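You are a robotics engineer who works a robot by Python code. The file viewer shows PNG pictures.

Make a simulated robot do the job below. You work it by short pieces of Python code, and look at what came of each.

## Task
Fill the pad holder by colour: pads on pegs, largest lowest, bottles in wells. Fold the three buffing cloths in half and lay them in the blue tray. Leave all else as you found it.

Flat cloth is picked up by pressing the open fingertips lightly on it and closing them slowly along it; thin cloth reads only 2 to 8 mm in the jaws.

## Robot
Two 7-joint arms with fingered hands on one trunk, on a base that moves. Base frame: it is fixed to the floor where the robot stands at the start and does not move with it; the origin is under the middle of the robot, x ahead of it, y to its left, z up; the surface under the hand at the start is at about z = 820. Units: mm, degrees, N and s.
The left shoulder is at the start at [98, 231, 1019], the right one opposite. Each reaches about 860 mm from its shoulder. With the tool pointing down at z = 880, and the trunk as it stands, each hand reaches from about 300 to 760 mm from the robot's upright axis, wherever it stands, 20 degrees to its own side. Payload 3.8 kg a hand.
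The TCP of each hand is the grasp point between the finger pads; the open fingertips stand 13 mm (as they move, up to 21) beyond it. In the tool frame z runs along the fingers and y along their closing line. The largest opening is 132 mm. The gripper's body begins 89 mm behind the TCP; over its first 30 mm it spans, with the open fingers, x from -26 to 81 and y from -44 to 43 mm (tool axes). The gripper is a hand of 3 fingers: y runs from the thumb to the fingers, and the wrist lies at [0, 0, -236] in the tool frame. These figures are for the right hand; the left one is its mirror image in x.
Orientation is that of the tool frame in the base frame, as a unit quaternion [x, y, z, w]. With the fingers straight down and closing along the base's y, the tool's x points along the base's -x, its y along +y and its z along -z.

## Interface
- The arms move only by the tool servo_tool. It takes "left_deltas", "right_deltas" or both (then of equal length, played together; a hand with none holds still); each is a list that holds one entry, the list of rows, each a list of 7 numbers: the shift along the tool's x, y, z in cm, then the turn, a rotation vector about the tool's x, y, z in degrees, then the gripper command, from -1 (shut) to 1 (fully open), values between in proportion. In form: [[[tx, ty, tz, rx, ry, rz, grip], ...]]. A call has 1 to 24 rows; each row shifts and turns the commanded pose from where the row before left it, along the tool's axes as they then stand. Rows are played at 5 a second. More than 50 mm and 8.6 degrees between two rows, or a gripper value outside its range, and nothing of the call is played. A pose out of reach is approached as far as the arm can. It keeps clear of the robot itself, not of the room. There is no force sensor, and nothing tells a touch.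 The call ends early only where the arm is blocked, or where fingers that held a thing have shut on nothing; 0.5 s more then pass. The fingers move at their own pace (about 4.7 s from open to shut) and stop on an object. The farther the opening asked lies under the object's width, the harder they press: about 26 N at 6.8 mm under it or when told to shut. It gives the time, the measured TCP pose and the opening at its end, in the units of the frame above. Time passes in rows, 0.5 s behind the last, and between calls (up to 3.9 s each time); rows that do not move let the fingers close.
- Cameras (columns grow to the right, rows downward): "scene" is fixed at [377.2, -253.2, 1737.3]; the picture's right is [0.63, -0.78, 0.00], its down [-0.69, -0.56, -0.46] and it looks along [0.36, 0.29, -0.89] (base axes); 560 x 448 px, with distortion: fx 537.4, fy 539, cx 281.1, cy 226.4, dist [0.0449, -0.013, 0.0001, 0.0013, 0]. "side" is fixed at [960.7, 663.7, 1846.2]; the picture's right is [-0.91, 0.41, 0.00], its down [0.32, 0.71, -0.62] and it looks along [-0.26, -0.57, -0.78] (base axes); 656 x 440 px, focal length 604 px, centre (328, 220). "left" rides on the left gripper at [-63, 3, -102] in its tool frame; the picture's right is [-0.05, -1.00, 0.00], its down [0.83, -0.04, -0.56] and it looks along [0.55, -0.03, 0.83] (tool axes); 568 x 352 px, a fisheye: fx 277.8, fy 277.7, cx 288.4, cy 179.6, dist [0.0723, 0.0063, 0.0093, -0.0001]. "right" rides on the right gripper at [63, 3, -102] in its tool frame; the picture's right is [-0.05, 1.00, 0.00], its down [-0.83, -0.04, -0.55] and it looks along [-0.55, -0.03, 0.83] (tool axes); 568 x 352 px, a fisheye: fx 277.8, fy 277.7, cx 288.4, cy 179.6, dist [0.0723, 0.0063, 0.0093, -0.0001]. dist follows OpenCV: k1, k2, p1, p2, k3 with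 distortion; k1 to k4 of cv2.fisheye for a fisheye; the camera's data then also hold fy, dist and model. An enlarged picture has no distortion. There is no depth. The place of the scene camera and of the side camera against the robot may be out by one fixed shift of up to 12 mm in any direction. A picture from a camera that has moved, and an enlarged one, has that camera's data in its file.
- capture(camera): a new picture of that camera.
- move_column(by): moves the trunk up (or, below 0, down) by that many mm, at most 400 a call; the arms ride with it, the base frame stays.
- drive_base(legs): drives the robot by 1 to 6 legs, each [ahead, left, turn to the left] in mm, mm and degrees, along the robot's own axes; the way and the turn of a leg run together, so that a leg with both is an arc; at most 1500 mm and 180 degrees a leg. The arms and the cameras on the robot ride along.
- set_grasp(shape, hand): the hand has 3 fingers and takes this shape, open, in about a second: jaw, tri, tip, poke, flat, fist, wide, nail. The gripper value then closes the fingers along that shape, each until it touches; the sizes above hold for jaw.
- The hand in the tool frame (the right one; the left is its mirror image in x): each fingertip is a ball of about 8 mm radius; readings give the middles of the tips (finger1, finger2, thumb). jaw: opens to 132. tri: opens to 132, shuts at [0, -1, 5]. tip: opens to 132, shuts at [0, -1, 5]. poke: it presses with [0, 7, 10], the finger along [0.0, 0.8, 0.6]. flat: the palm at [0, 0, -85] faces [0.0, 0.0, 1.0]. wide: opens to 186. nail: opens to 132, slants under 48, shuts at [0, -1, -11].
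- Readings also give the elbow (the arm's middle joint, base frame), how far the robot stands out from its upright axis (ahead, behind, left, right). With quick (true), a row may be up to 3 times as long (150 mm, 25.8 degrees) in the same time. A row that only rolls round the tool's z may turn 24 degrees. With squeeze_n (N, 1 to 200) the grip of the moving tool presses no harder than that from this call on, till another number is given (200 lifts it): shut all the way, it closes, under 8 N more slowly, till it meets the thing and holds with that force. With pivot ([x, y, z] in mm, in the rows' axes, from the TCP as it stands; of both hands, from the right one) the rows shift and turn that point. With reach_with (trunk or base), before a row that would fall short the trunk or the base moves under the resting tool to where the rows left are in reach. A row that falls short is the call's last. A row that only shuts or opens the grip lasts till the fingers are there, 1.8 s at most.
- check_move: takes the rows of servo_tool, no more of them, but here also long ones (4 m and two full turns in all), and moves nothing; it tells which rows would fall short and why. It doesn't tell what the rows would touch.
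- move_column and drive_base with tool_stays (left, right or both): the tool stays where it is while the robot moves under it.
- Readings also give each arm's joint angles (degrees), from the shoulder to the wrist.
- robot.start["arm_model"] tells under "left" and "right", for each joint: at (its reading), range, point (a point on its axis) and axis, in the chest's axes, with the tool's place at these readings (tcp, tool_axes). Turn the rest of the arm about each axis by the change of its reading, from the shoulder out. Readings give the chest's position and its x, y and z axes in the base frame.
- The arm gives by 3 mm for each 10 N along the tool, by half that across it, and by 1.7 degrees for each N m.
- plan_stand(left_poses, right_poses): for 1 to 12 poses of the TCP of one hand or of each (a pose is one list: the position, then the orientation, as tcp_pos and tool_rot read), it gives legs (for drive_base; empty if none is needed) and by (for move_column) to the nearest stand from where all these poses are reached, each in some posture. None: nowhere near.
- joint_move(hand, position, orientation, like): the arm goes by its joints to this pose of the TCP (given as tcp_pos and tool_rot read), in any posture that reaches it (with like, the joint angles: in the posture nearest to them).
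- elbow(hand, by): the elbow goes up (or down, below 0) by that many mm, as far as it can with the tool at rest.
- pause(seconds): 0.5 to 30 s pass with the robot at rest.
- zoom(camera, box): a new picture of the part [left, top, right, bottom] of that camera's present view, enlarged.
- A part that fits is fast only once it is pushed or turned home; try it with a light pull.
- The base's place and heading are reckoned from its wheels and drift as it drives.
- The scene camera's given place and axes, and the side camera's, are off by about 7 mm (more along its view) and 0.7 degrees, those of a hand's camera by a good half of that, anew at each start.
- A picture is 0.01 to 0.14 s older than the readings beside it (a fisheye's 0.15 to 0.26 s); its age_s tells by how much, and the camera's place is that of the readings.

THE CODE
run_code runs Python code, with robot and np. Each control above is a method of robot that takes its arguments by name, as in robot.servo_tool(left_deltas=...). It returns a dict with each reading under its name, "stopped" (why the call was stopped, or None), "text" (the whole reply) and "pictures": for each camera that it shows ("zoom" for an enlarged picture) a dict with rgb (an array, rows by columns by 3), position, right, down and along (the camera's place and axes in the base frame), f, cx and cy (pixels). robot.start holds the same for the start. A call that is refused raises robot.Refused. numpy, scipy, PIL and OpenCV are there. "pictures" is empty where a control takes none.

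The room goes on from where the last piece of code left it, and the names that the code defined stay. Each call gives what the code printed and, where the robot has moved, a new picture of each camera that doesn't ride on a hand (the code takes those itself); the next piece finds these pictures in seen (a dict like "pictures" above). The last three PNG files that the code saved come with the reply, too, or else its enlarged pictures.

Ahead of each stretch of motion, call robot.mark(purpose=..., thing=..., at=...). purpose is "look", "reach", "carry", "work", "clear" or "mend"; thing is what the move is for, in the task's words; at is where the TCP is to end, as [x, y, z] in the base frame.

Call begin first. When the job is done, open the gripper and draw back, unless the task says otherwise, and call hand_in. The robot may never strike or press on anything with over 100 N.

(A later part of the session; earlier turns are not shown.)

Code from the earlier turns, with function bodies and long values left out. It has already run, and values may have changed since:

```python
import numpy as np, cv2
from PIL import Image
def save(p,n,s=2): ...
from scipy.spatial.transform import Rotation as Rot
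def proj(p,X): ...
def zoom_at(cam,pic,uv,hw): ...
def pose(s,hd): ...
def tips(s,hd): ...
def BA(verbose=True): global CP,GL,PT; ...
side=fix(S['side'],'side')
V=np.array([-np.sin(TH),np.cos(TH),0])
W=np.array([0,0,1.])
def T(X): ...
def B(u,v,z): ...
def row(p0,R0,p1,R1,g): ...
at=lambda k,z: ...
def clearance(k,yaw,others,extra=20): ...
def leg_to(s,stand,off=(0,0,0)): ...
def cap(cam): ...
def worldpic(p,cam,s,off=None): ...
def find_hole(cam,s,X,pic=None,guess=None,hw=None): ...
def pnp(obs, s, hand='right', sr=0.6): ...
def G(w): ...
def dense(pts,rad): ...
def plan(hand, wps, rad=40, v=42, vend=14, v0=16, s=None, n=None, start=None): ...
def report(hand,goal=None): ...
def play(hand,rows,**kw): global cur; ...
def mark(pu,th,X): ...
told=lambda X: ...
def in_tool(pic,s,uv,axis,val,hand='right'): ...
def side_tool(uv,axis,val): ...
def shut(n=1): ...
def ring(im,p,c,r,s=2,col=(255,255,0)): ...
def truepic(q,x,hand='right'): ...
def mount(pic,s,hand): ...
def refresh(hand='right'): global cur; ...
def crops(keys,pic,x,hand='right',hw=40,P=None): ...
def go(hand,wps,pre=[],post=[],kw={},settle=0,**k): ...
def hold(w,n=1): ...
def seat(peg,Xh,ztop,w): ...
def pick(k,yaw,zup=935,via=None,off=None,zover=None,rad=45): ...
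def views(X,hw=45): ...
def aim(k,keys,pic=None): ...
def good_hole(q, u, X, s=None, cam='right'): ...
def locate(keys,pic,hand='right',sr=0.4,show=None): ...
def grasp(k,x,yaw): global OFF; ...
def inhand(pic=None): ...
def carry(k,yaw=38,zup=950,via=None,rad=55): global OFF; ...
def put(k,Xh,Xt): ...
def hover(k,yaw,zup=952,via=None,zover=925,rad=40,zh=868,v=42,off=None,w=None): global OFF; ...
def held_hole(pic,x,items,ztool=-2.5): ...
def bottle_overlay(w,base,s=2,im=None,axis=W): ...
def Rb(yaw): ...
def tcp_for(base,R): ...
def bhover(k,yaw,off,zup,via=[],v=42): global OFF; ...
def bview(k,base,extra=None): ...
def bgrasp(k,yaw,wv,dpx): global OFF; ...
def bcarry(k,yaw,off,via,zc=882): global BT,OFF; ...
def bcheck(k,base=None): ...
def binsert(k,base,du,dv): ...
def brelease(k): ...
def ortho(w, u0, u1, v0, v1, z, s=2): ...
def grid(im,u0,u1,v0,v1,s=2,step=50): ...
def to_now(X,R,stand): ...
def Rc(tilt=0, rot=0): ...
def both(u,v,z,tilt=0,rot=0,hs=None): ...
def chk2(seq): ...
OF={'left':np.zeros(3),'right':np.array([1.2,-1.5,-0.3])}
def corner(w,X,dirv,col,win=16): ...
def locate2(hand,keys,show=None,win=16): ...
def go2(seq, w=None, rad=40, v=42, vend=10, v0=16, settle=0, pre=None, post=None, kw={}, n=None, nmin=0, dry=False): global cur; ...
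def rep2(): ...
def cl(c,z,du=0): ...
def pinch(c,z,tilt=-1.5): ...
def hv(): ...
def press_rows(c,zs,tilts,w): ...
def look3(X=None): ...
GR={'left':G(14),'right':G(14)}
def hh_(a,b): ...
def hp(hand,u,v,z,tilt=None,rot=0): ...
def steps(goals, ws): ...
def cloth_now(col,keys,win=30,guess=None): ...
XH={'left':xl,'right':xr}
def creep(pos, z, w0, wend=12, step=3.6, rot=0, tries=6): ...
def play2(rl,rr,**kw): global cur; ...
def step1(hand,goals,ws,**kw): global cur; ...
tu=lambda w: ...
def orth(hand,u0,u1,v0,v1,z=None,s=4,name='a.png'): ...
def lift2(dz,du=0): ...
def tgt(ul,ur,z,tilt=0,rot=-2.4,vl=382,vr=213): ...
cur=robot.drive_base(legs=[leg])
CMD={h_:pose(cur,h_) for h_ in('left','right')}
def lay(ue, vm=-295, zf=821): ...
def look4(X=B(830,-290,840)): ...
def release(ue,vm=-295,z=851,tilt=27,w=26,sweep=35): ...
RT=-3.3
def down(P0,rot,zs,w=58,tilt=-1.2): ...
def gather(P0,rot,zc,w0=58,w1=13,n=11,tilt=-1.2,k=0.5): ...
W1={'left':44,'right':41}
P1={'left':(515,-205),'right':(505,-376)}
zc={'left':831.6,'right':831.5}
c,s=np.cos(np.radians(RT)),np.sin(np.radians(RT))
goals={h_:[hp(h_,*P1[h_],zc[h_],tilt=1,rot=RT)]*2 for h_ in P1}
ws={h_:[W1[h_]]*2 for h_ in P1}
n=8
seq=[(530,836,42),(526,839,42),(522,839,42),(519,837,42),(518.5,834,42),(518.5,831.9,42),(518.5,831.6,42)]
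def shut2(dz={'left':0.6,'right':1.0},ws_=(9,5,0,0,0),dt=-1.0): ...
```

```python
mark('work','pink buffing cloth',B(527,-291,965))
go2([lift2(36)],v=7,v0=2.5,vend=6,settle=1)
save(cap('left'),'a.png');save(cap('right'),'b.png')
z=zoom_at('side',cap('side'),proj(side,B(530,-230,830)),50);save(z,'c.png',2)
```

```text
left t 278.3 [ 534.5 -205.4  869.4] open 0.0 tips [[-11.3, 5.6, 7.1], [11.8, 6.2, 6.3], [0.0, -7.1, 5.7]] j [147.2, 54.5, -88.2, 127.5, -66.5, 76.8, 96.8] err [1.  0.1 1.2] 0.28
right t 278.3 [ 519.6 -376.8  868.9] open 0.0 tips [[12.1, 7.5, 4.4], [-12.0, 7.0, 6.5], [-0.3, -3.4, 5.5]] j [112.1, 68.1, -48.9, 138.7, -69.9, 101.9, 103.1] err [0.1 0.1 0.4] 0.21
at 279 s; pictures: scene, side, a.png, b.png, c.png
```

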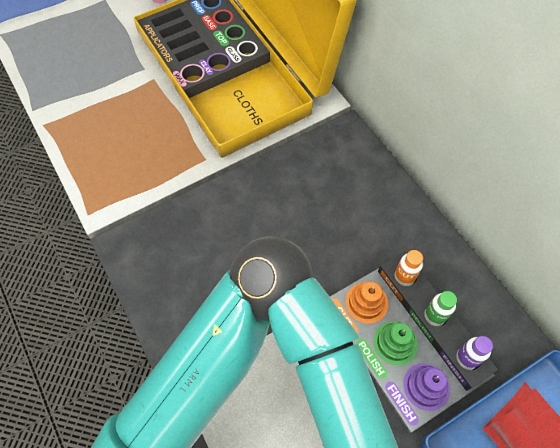

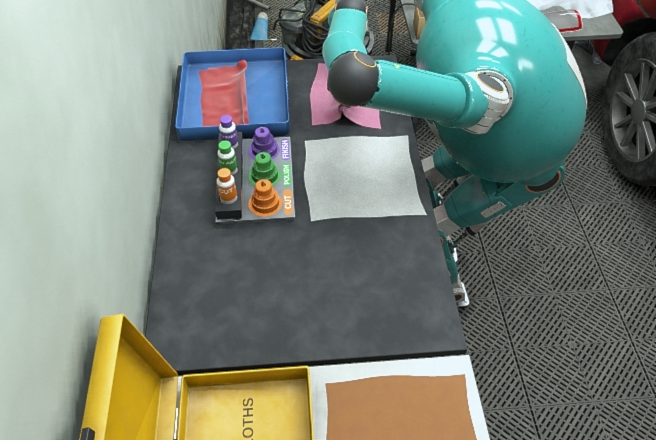

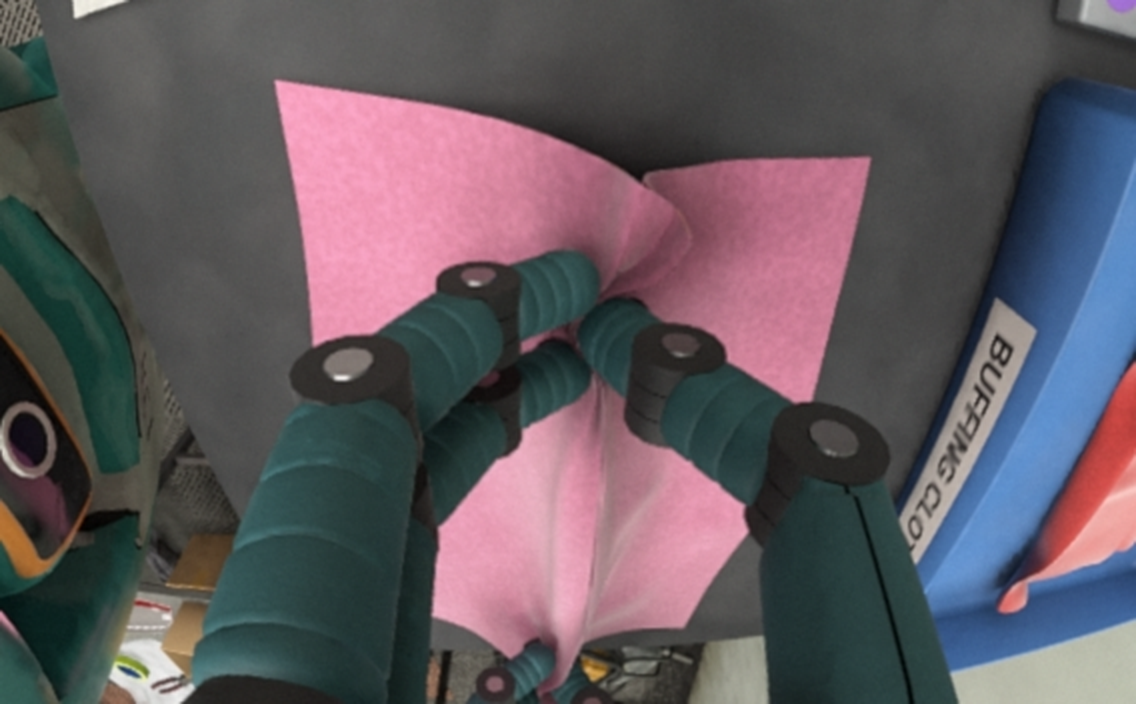

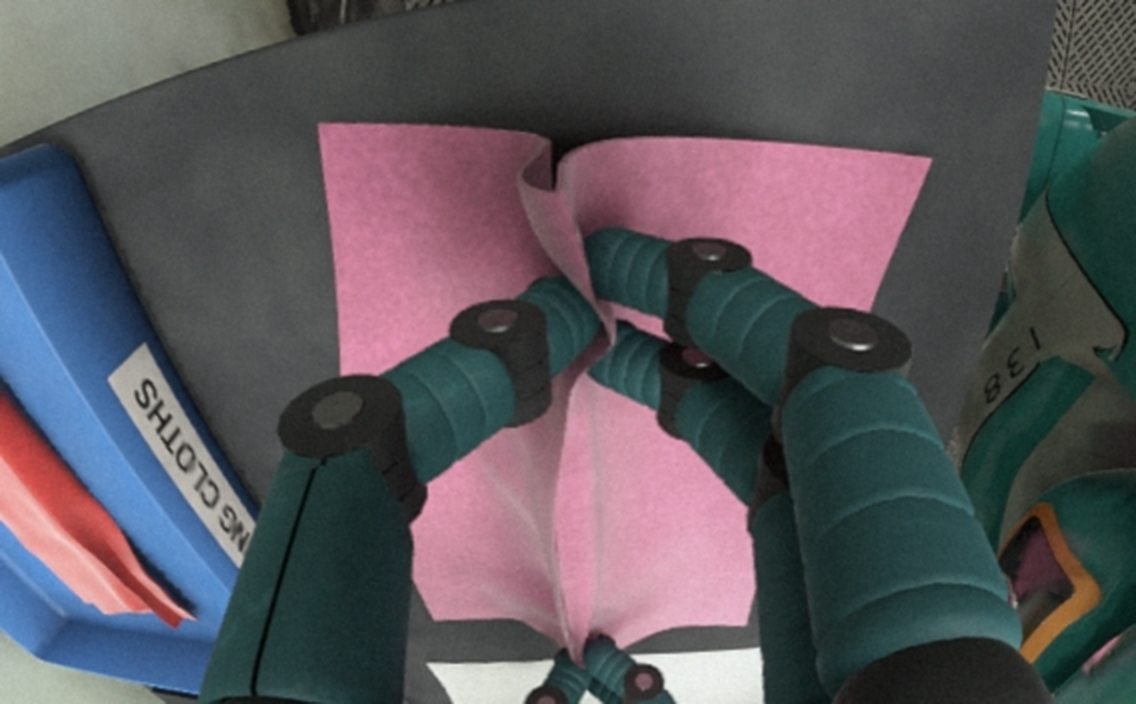

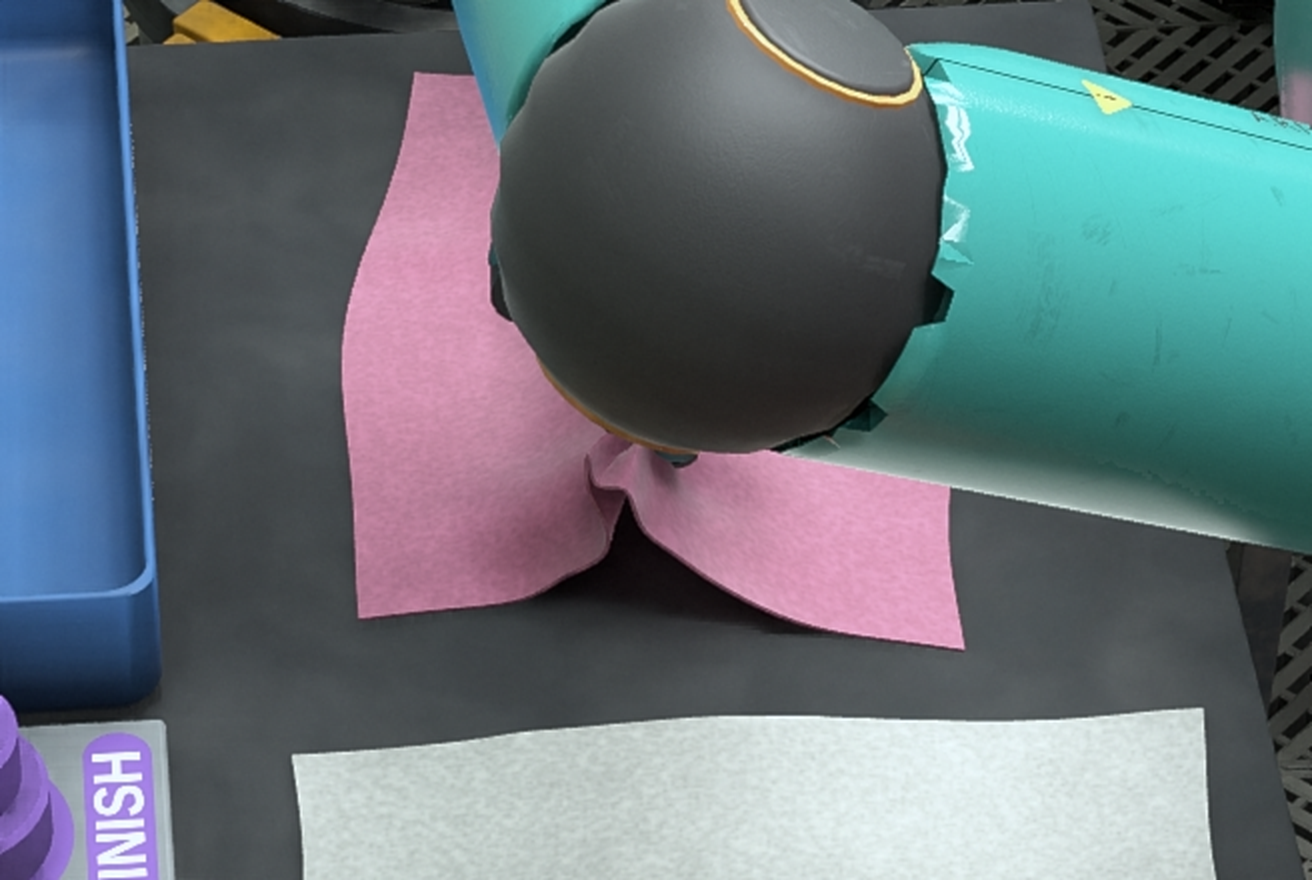

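```python
HS=85.8
mark('carry','pink buffing cloth',B(790,-294,858))
go2([lift2(105,5),both(640,-293,1012,5,0),both(895,-294,1003,14),both(900,-294,975,16)],v=27,v0=9,vend=7,rad=40,settle=1)
look4(B(850,-290,880))
```

```text
left t 283.9 [ 900.4 -208.2  976.6] open 0.0 tips [[-11.6, 5.2, 5.5], [11.8, 6.2, 6.3], [0.0, -7.1, 5.7]] j [143.4, 25.4, -87.7, 28.6, -80.4, 90.5, 33.6] err [0.4 0.  1.6] 0.33
right t 283.9 [ 899.2 -380.2  976.8] open 0.0 tips [[12.1, 7.5, 4.4], [-12.0, 7.0, 6.5], [-0.3, -3.4, 5.5]] j [136.5, 44.5, -75.3, 47.6, -90.6, 94.0, 33.5] err [-0.8 -0.4  1.8] 0.20
at 284 s; pictures: scene, side, a.png, b.png, c.png
```

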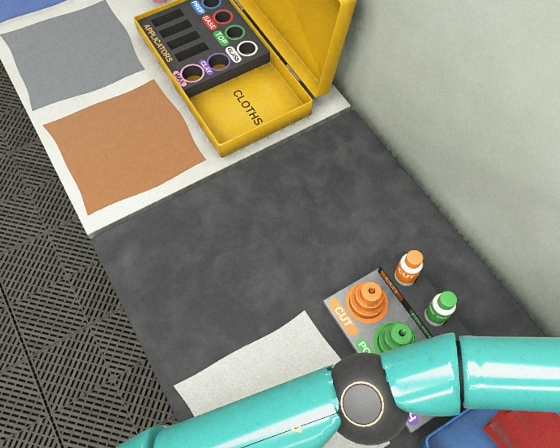

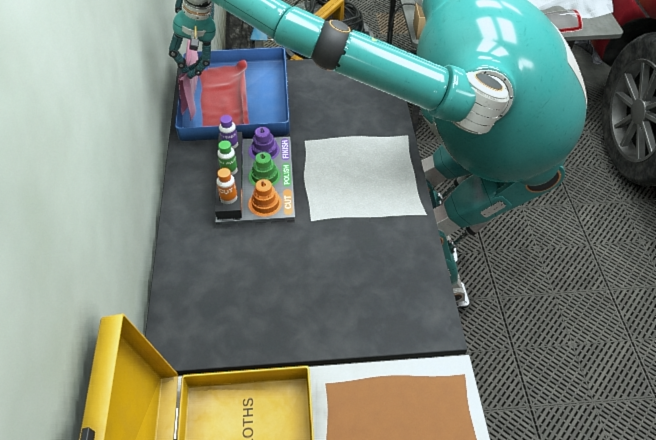

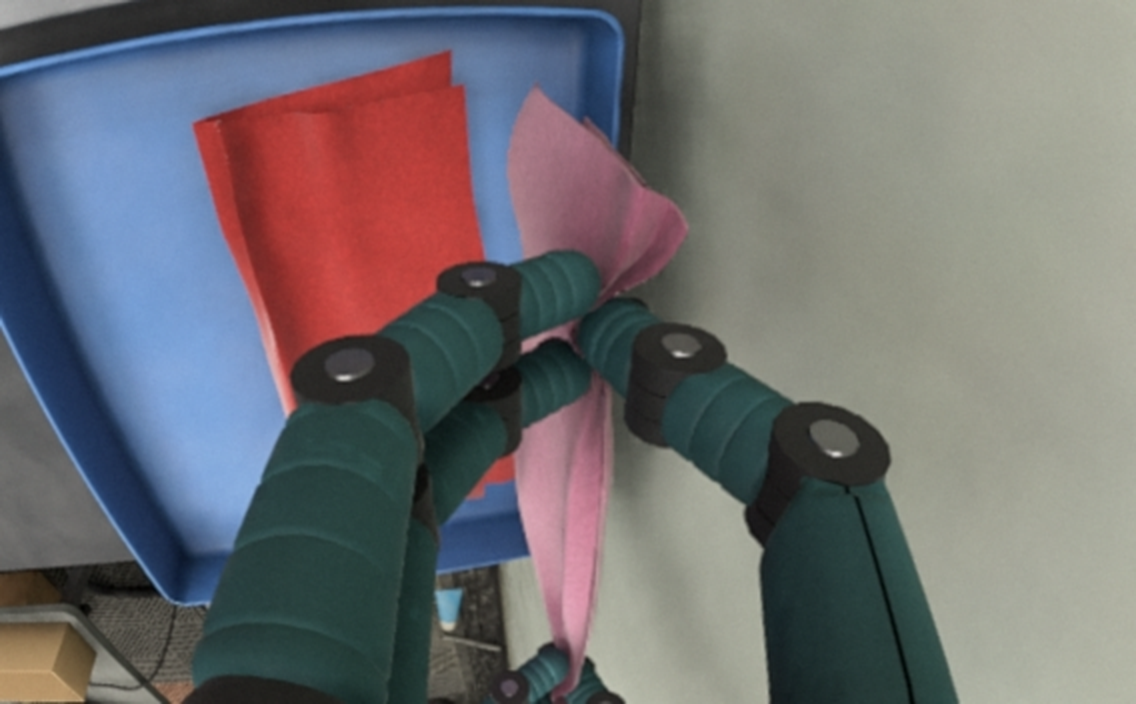

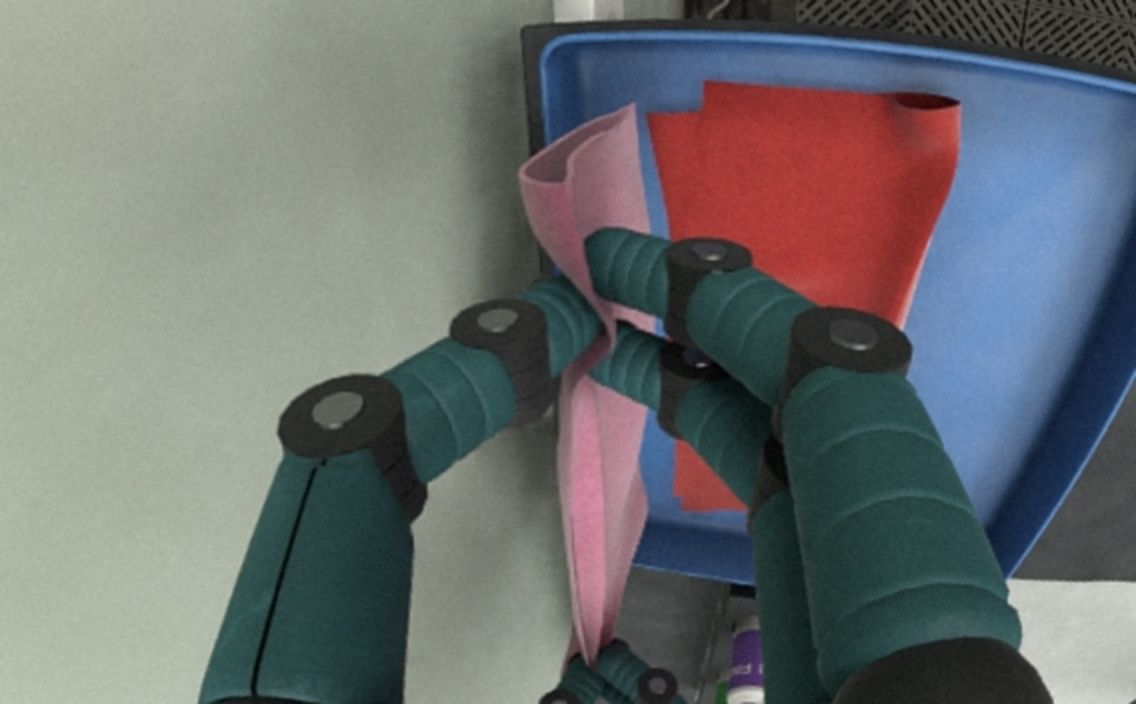

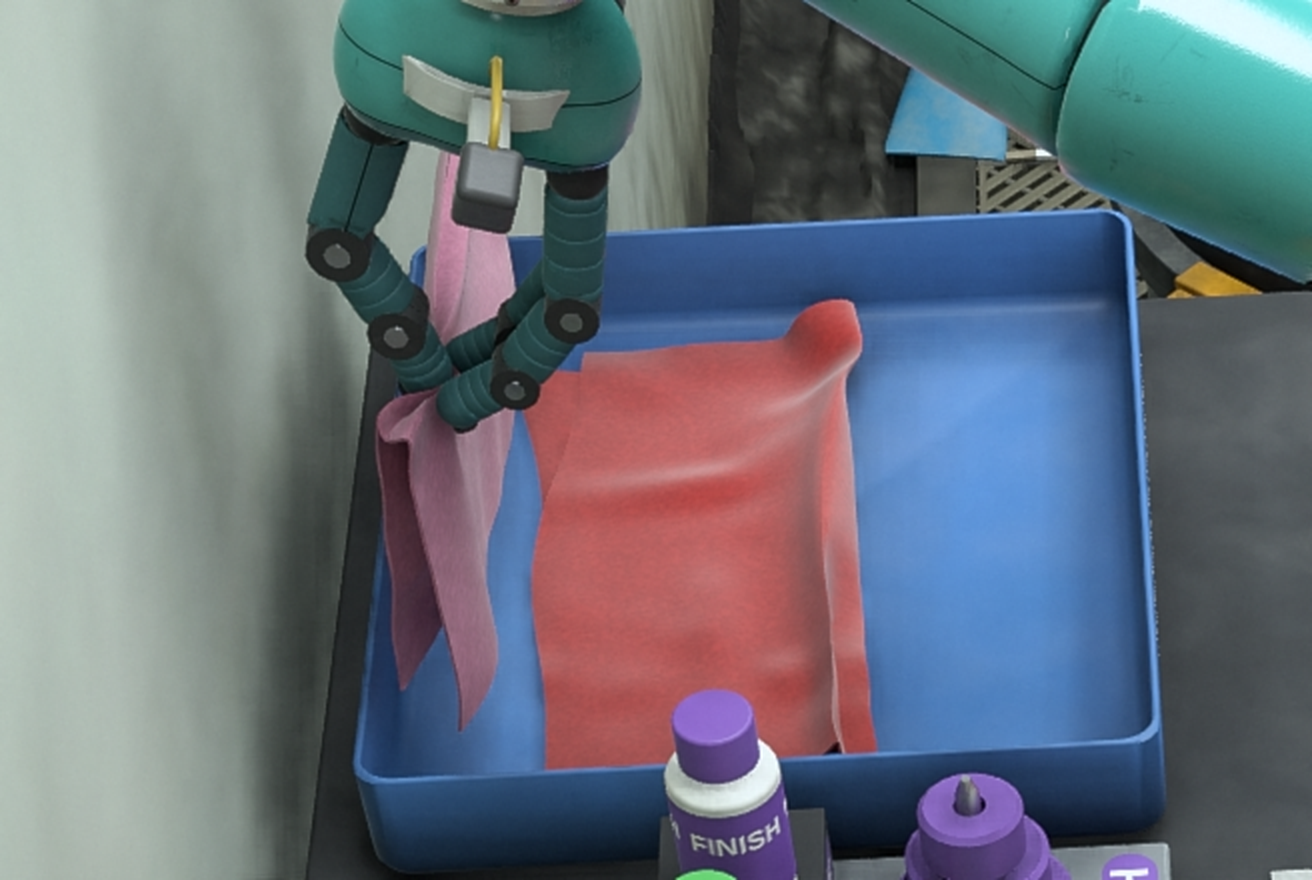

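```python
mark('work','pink buffing cloth',B(792,-294,858))
go2([both(891,-294,950,17),both(850,-294,904,22),both(807,-294,863,27),both(792,-294,857,27)],v=16,v0=8,vend=6,rad=25,settle=1)
look4()
```

```text
left t 287.1 [ 792.8 -208.1  858.9] open 0.0 tips [[-11.6, 5.2, 5.5], [11.8, 6.2, 6.3], [0.0, -7.1, 5.7]] j [139.4, 49.2, -95.0, 98.2, -97.5, 72.5, 81.6] err [0.8 0.1 1.9] 0.30
right t 287.1 [ 792.3 -380.5  857.6] open 0.0 tips [[12.1, 7.5, 4.4], [-12.0, 7.0, 6.5], [-0.3, -3.4, 5.5]] j [124.3, 66.7, -78.8, 107.2, -104.2, 79.4, 71.3] err [ 0.3 -0.7  0.6] 0.31
at 290 s; pictures: scene, side, a.png, b.png, c.png
```

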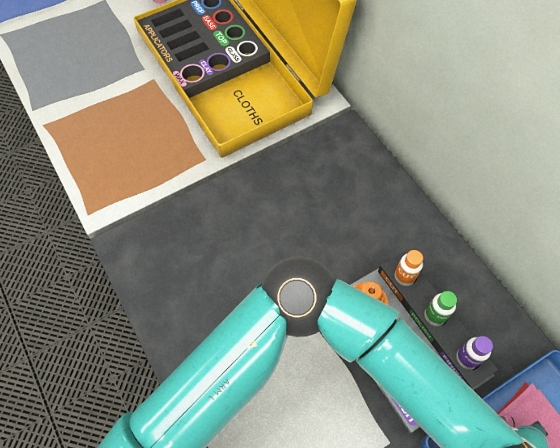

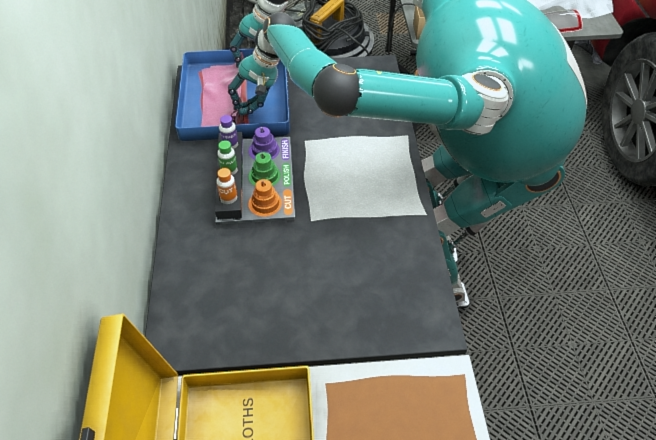

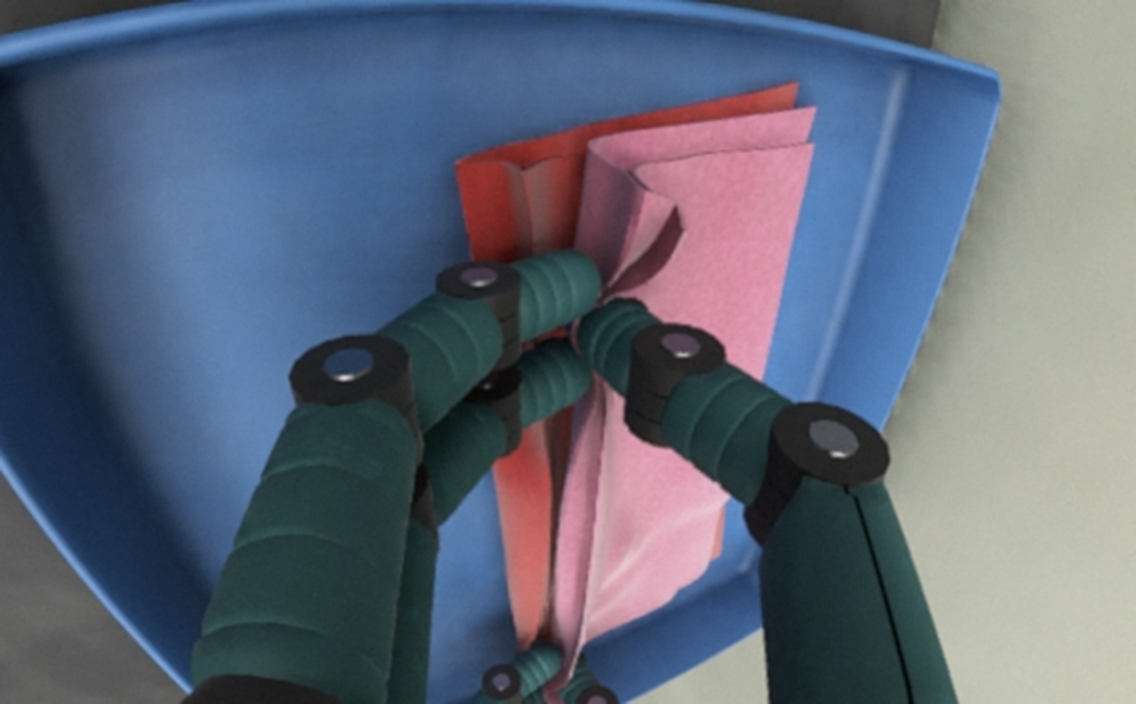

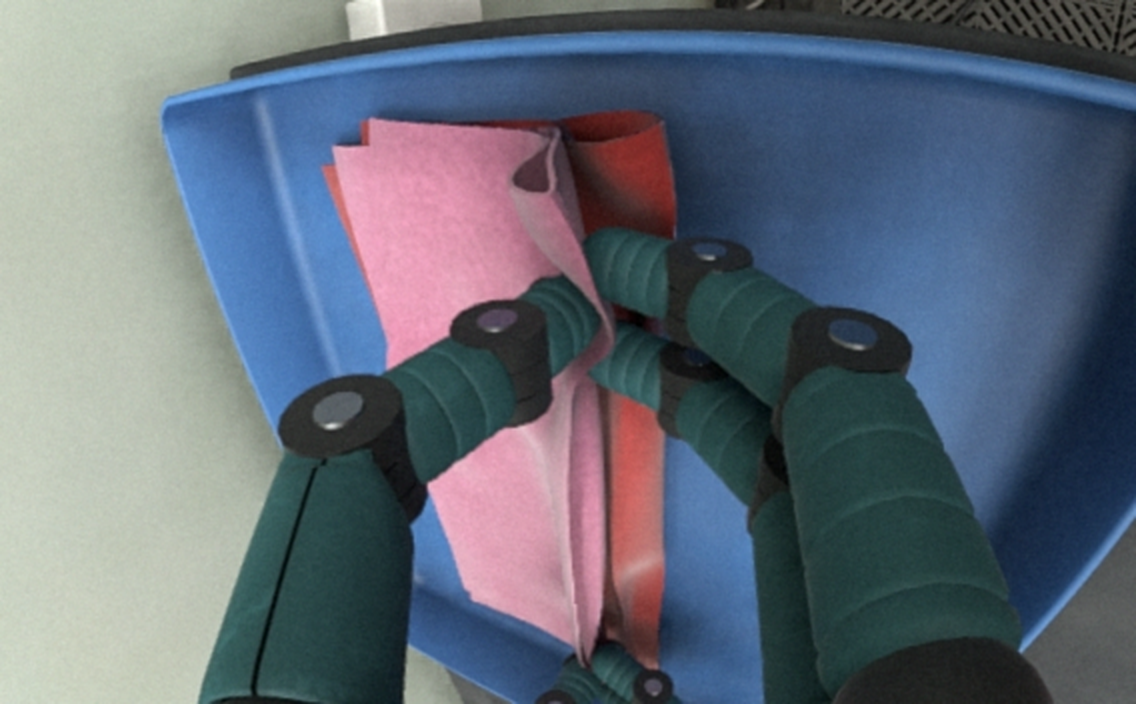

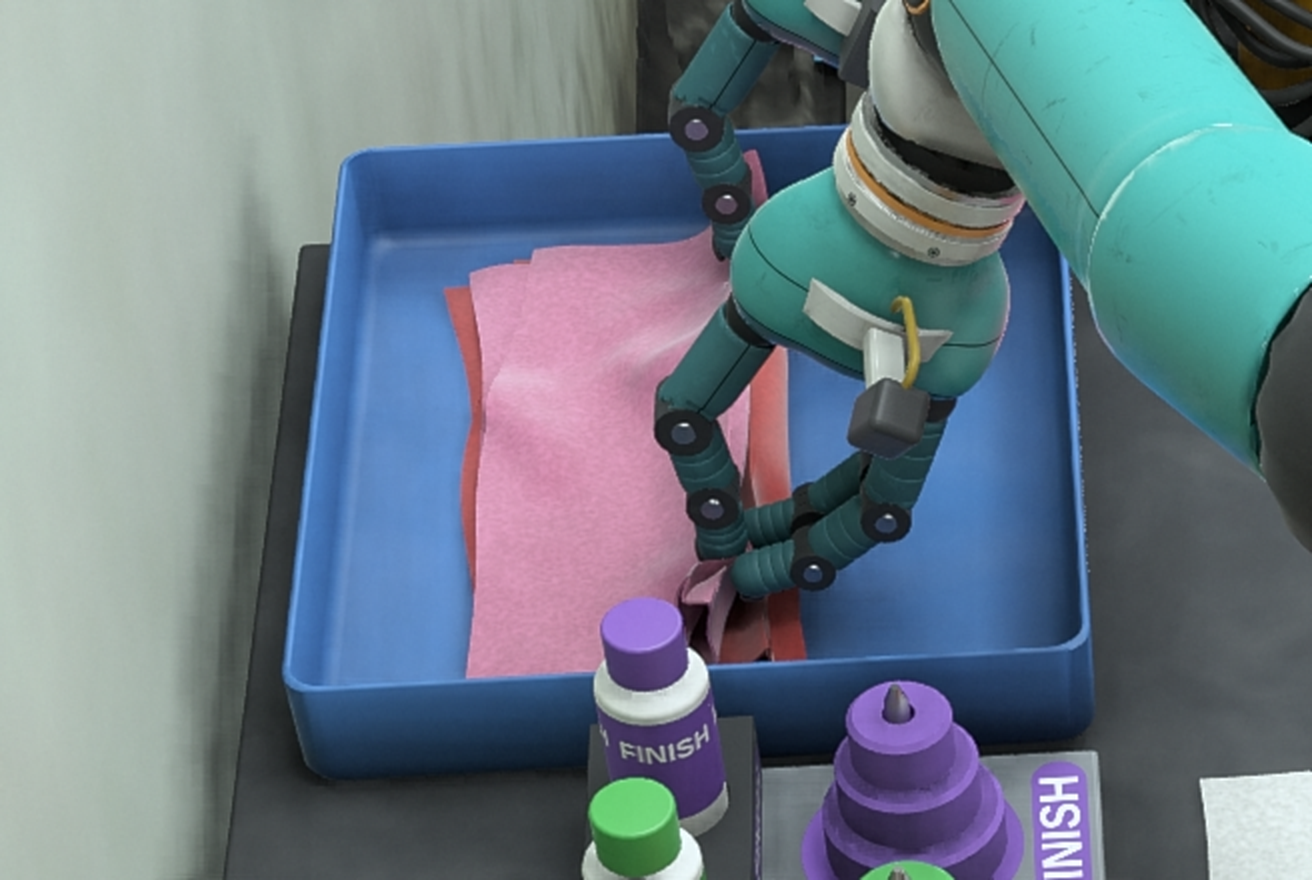

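```python
mark('clear','pink buffing cloth',B(725,-290,955))
def let_go(ue,vm,z,prof,seq2,w2):
    rows={h_:[] for h_ in CMD}
    for du,dz,tl,w_ in prof:
        b=both(ue+du,vm,z+dz,tl)
        for h_ in rows:
            g1=(b[h_][0]-OF[h_],b[h_][1]);rows[h_].append([float(a) for a in row(*CMD[h_],*g1,G(w_))]);CMD[h_]=g1
    for h_ in GR: GR[h_]=G(prof[-1][3])
    r2=go2(seq2,w=w2,v=24,v0=8,vend=10,rad=25,settle=1,dry=True)
    play2(rows['left']+r2['left'],rows['right']+r2['right'])
    for h_ in CMD: CMD[h_]=(seq2[-1][h_][0]-OF[h_],seq2[-1][h_][1]) if not cur['stopped'] else pose(cur,h_)
    rep2()
prof=[(-5,0,27,0),(-9,0,27,26),(-13,0,26.5,26),(-18,0,26,26),(-23,-0.5,25,26),(-28,-1,24,26),(-32,-1,23,26),(-35,2,22,26)]
let_go(792,-294,857,prof,[both(754,-294,895,19),both(728,-290,955,11)],[26,50])
look4()
```

```text
7 rows ok
left t 293.5 [ 729.1 -203.9  956.4] open 50.4 tips [[-12.0, 33.1, 5.6], [11.7, 33.3, 5.2], [-0.4, -33.8, 4.3]] j [147.0, 50.5, -86.8, 90.8, -73.3, 89.2, 70.9] err [1.1 0.3 1.4] 0.20
right t 293.5 [ 727.5 -376.2  955.8] open 50.0 tips [[11.7, 32.9, 4.8], [-12.7, 32.8, 4.6], [0.1, -34.1, 4.8]] j [136.1, 65.9, -74.5, 99.2, -78.8, 96.5, 65.0] err [-0.5 -0.4  0.8] 0.25
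at 294 s; pictures: scene, side, a.png, b.png, c.png
```

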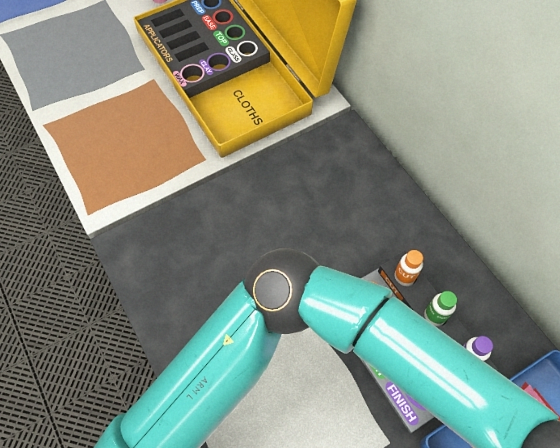

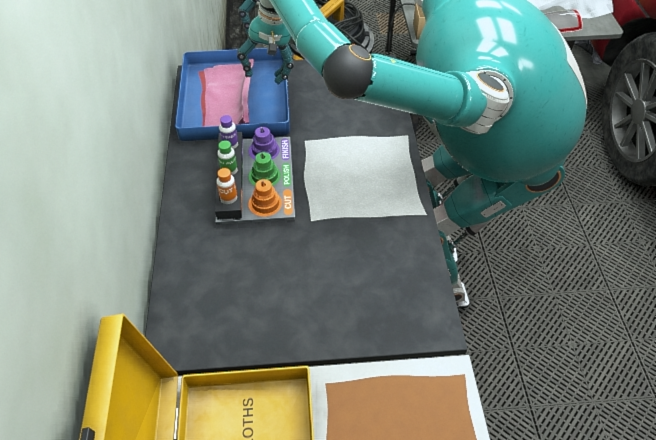

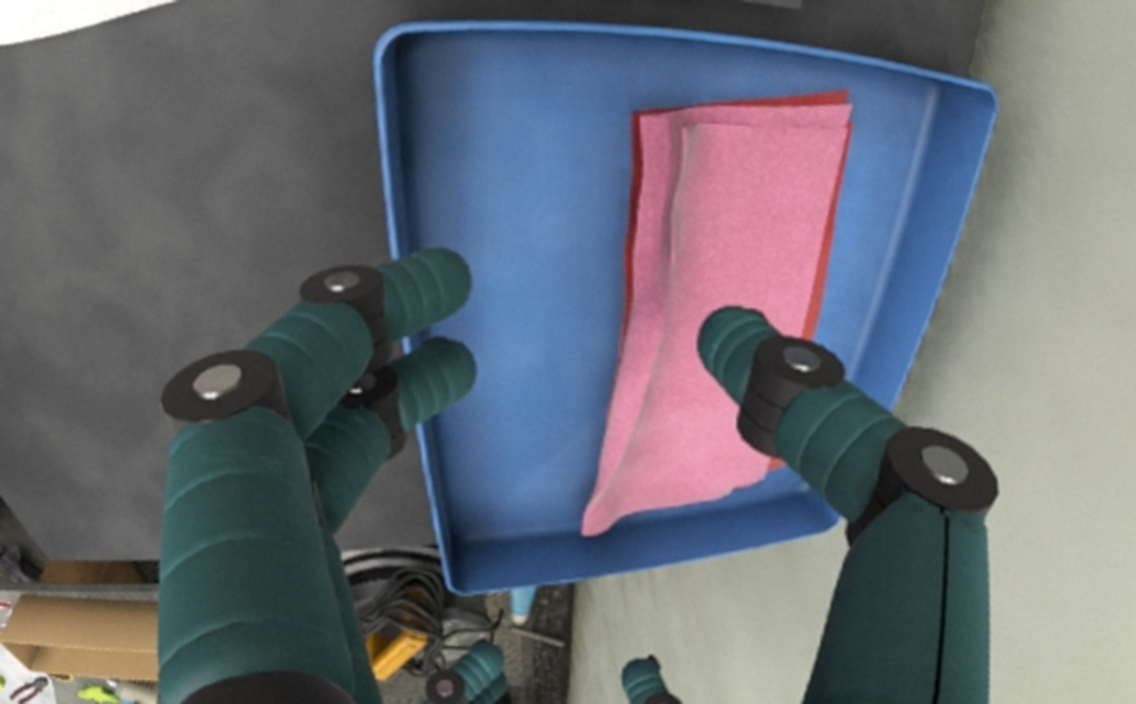

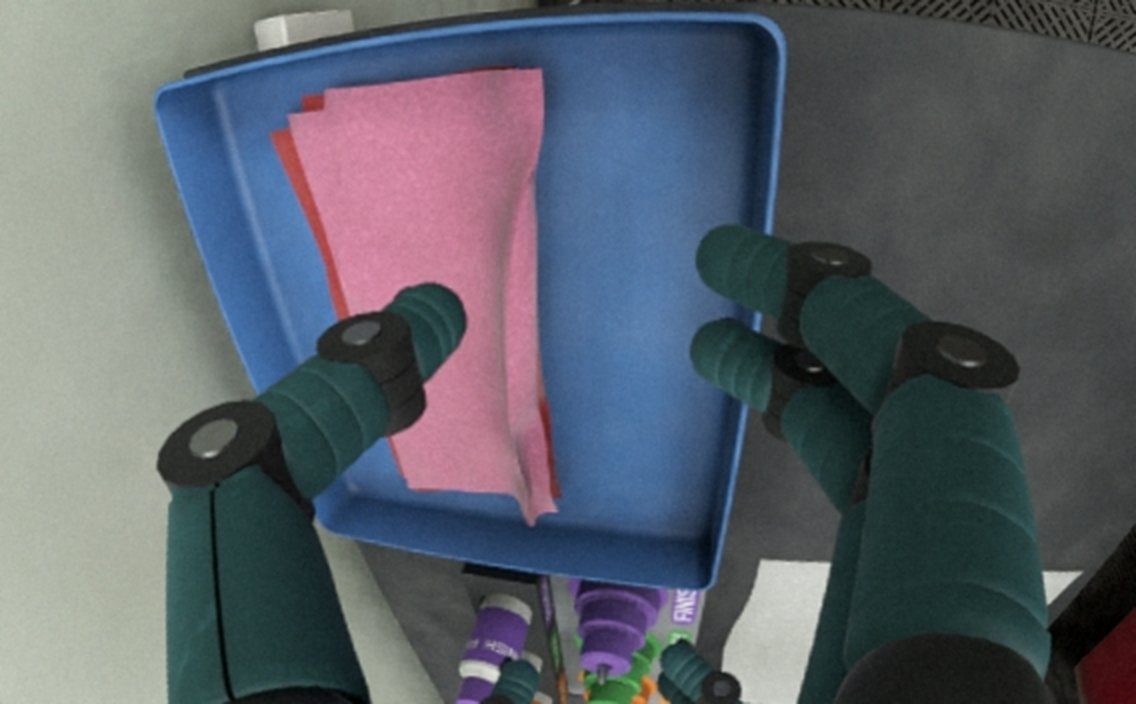

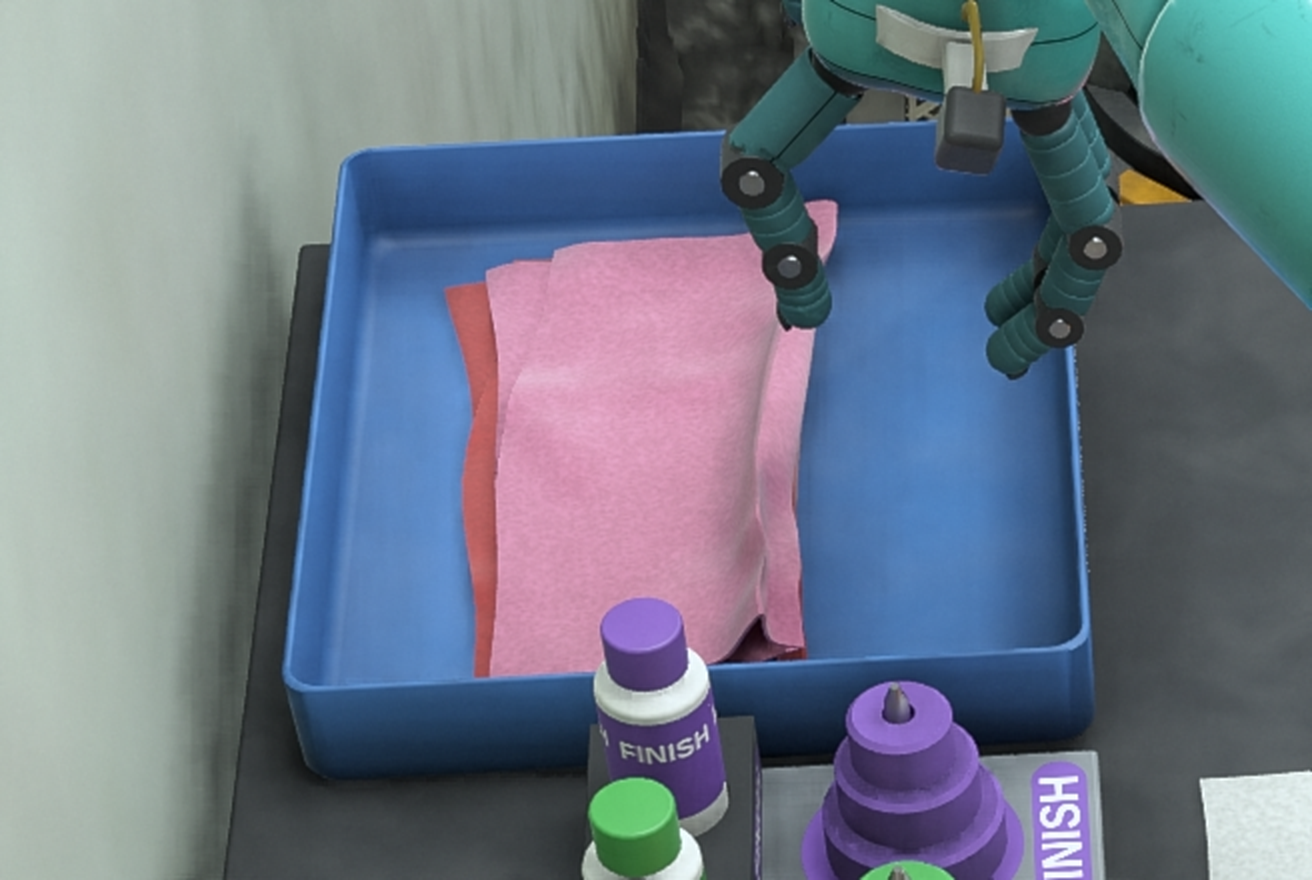

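```python
HS=85
seqW=[both(610,-190,960,3,0),both(521,-5,925,-2.5,0),both(519,5.5,862,-2.5,0)]
r=go2(seqW+[both(519,5.5,832,-2.5,0),both(490,5.5,832,-2.5,0)],w=[86]*5,v=40,v0=14,vend=8,rad=45,dry=True)
r=go2(seqW+[both(495,5.5,900,0,0),both(500,5.5,975,0,0),both(600,-230,1012,4,0)],w=[86]*6,v=50,v0=40,vend=40,rad=20,dry=True)
```

```text
15 rows ok
17 rows ok
at 294 s; pictures: scene, side
```

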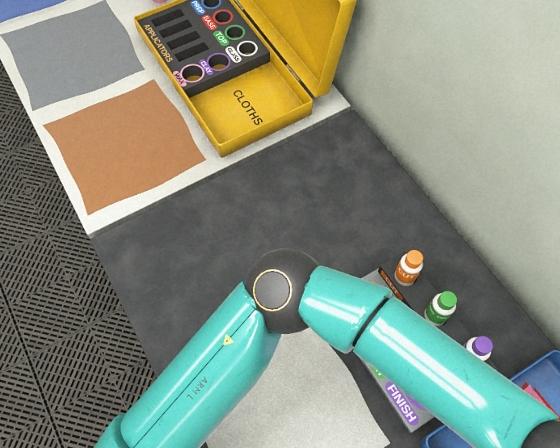

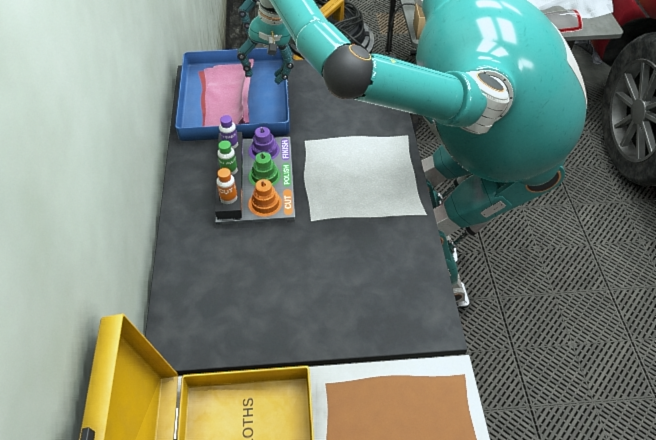

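```python
mark('reach','white buffing cloth',B(519,5.5,833))
go2(seqW,w=[86]*3,v=38,v0=14,vend=8,rad=45,settle=1)
orth('left',370,670,-30,160,s=3.6)
orth('right',370,670,-150,40,s=3.6,name='b.png')
```

```text
left t 296.8 [520.1  90.2 863.7] open 83.5 tips [[-12.0, 50.6, 5.4], [12.6, 50.7, 5.5], [-0.4, -52.1, 4.1]] j [137.3, 115.2, -90.2, 138.2, -68.7, 92.2, 51.2] err [ 1.1 -0.3  1.7] 0.24
right t 296.8 [519.6 -79.8 861.7] open 83.2 tips [[12.6, 51.1, 5.7], [-11.7, 50.7, 5.3], [0.5, -51.7, 4.5]] j [142.1, 19.2, -78.8, 93.2, -69.7, 85.3, 104.4] err [ 0.6 -0.3 -0.3] 0.29
at 297 s; pictures: scene, side, a.png, b.png
```

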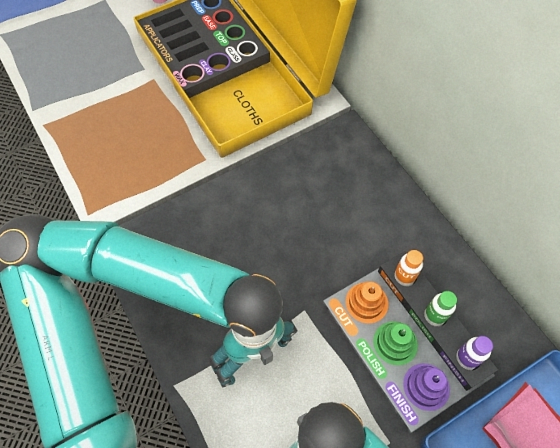

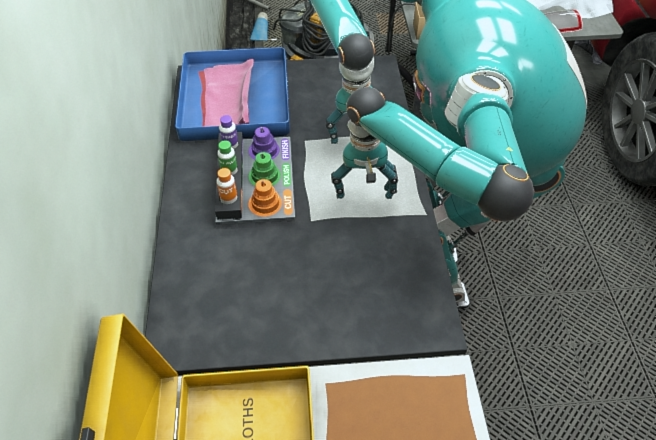

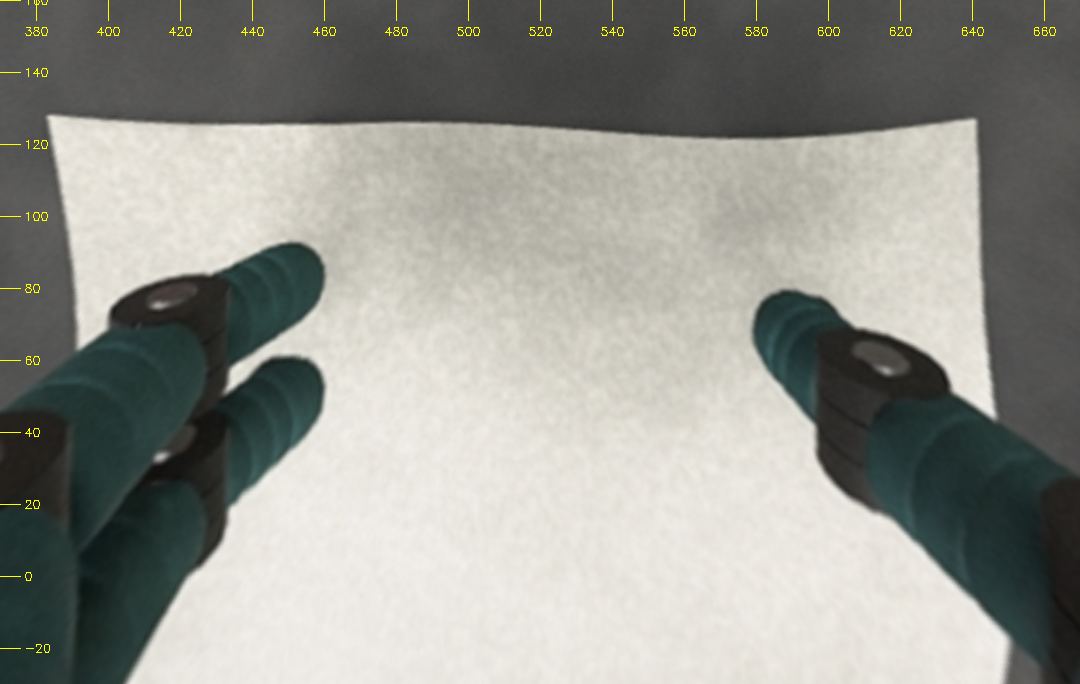

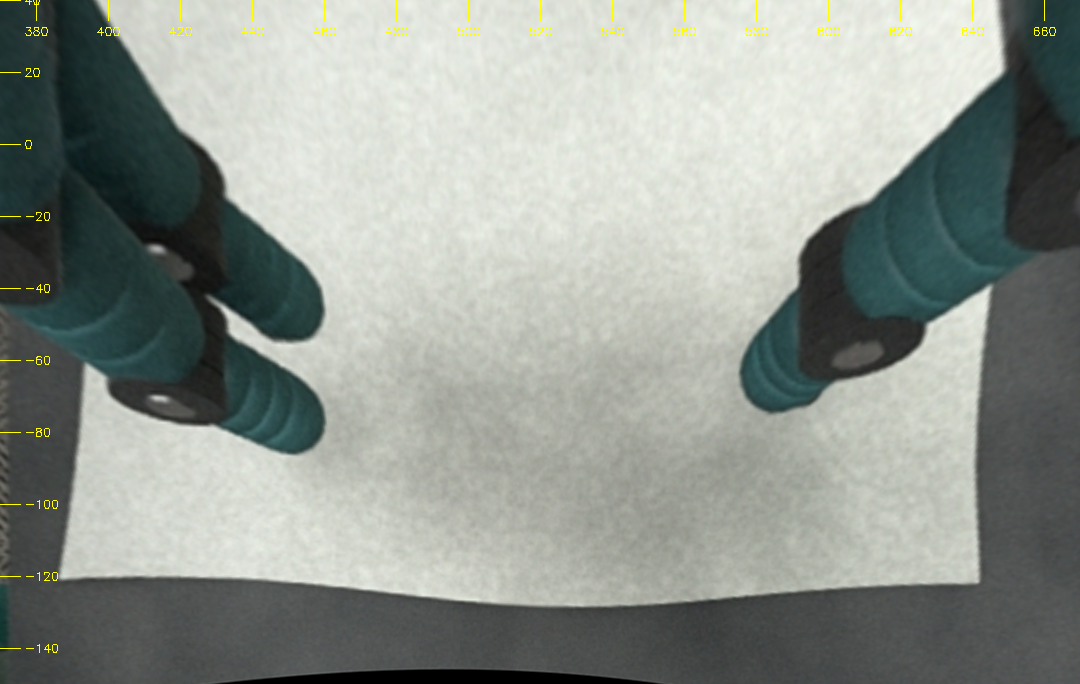

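```python
P0={'left':(514.5,84.5),'right':(515,-85.5)};RT=0
down(P0,RT,[854,846,840,836,833.6,833.2],w=86,tilt=-2.5)
```

```text
left t 298.2 [515.4  84.4 834.6] open 83.5 tips [[-12.0, 50.6, 5.4], [12.6, 50.7, 5.5], [-0.4, -52.1, 4.1]] j [133.5, 114.9, -92.3, 141.1, -72.9, 87.1, 52.9] err [ 0.9 -0.1  1.4] 0.16
right t 298.2 [515.9 -85.5 834.3] open 83.2 tips [[12.6, 51.1, 5.7], [-11.7, 50.7, 5.3], [0.5, -51.7, 4.5]] j [139.9, 19.3, -80.8, 96.4, -72.4, 82.6, 106.3] err [0.9 0.  1.1] 0.33
at 298 s; pictures: scene, side
```

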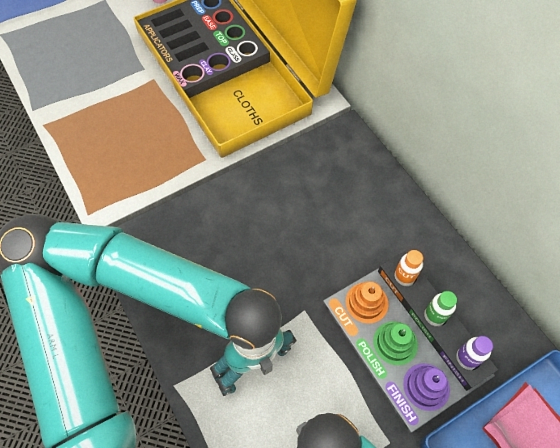

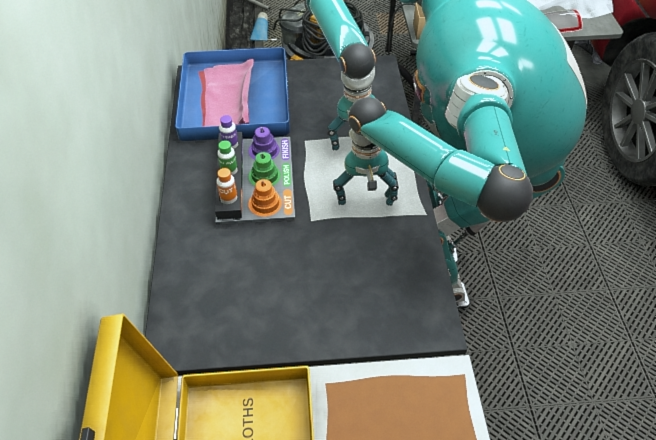

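```python
ims=[]
for h_ in('left','right'):
    pic=cap(h_);tp=tips(cur,h_)
    w=worldpic(pic,h_,cur,np.zeros(3))
    ims.append(zoom_at(h_,pic,proj(w,tp[2]),35)['rgb'])
Image.fromarray(np.hstack(ims)).save('a.png')
z=zoom_at('side',cap('side'),proj(side,B(515,84,825)),35);save(z,'b.png',2)
for h_,ks in(('left',['white_nl','white_fl']),('right',['white_nr','white_fr'])):
    w=truepic(cap(h_),XH[h_],h_);X=[corner(w,PT[k],(1 if k[-2]=='f' else -1,1 if k[-1]=='l' else -1),'white',16)[1] for k in ks]
    print(h_,T(X[0]),T(X[1]),np.linalg.norm(X[0]-X[1]),np.linalg.norm(PT[ks[0]]-PT[ks[1]]),w['position'][2]-819)
```

```text
left [383.2 128.2 819. ] [640.5 127.  819. ] 257.2973620861781 253.85042656528591 120.66780712859259
right [ 386.5 -120.5  819. ] [ 642.3 -121.6  819. ] 255.82656205094702 254.29455997955853 116.74618267877099
at 298 s; pictures: a.png, b.png
```

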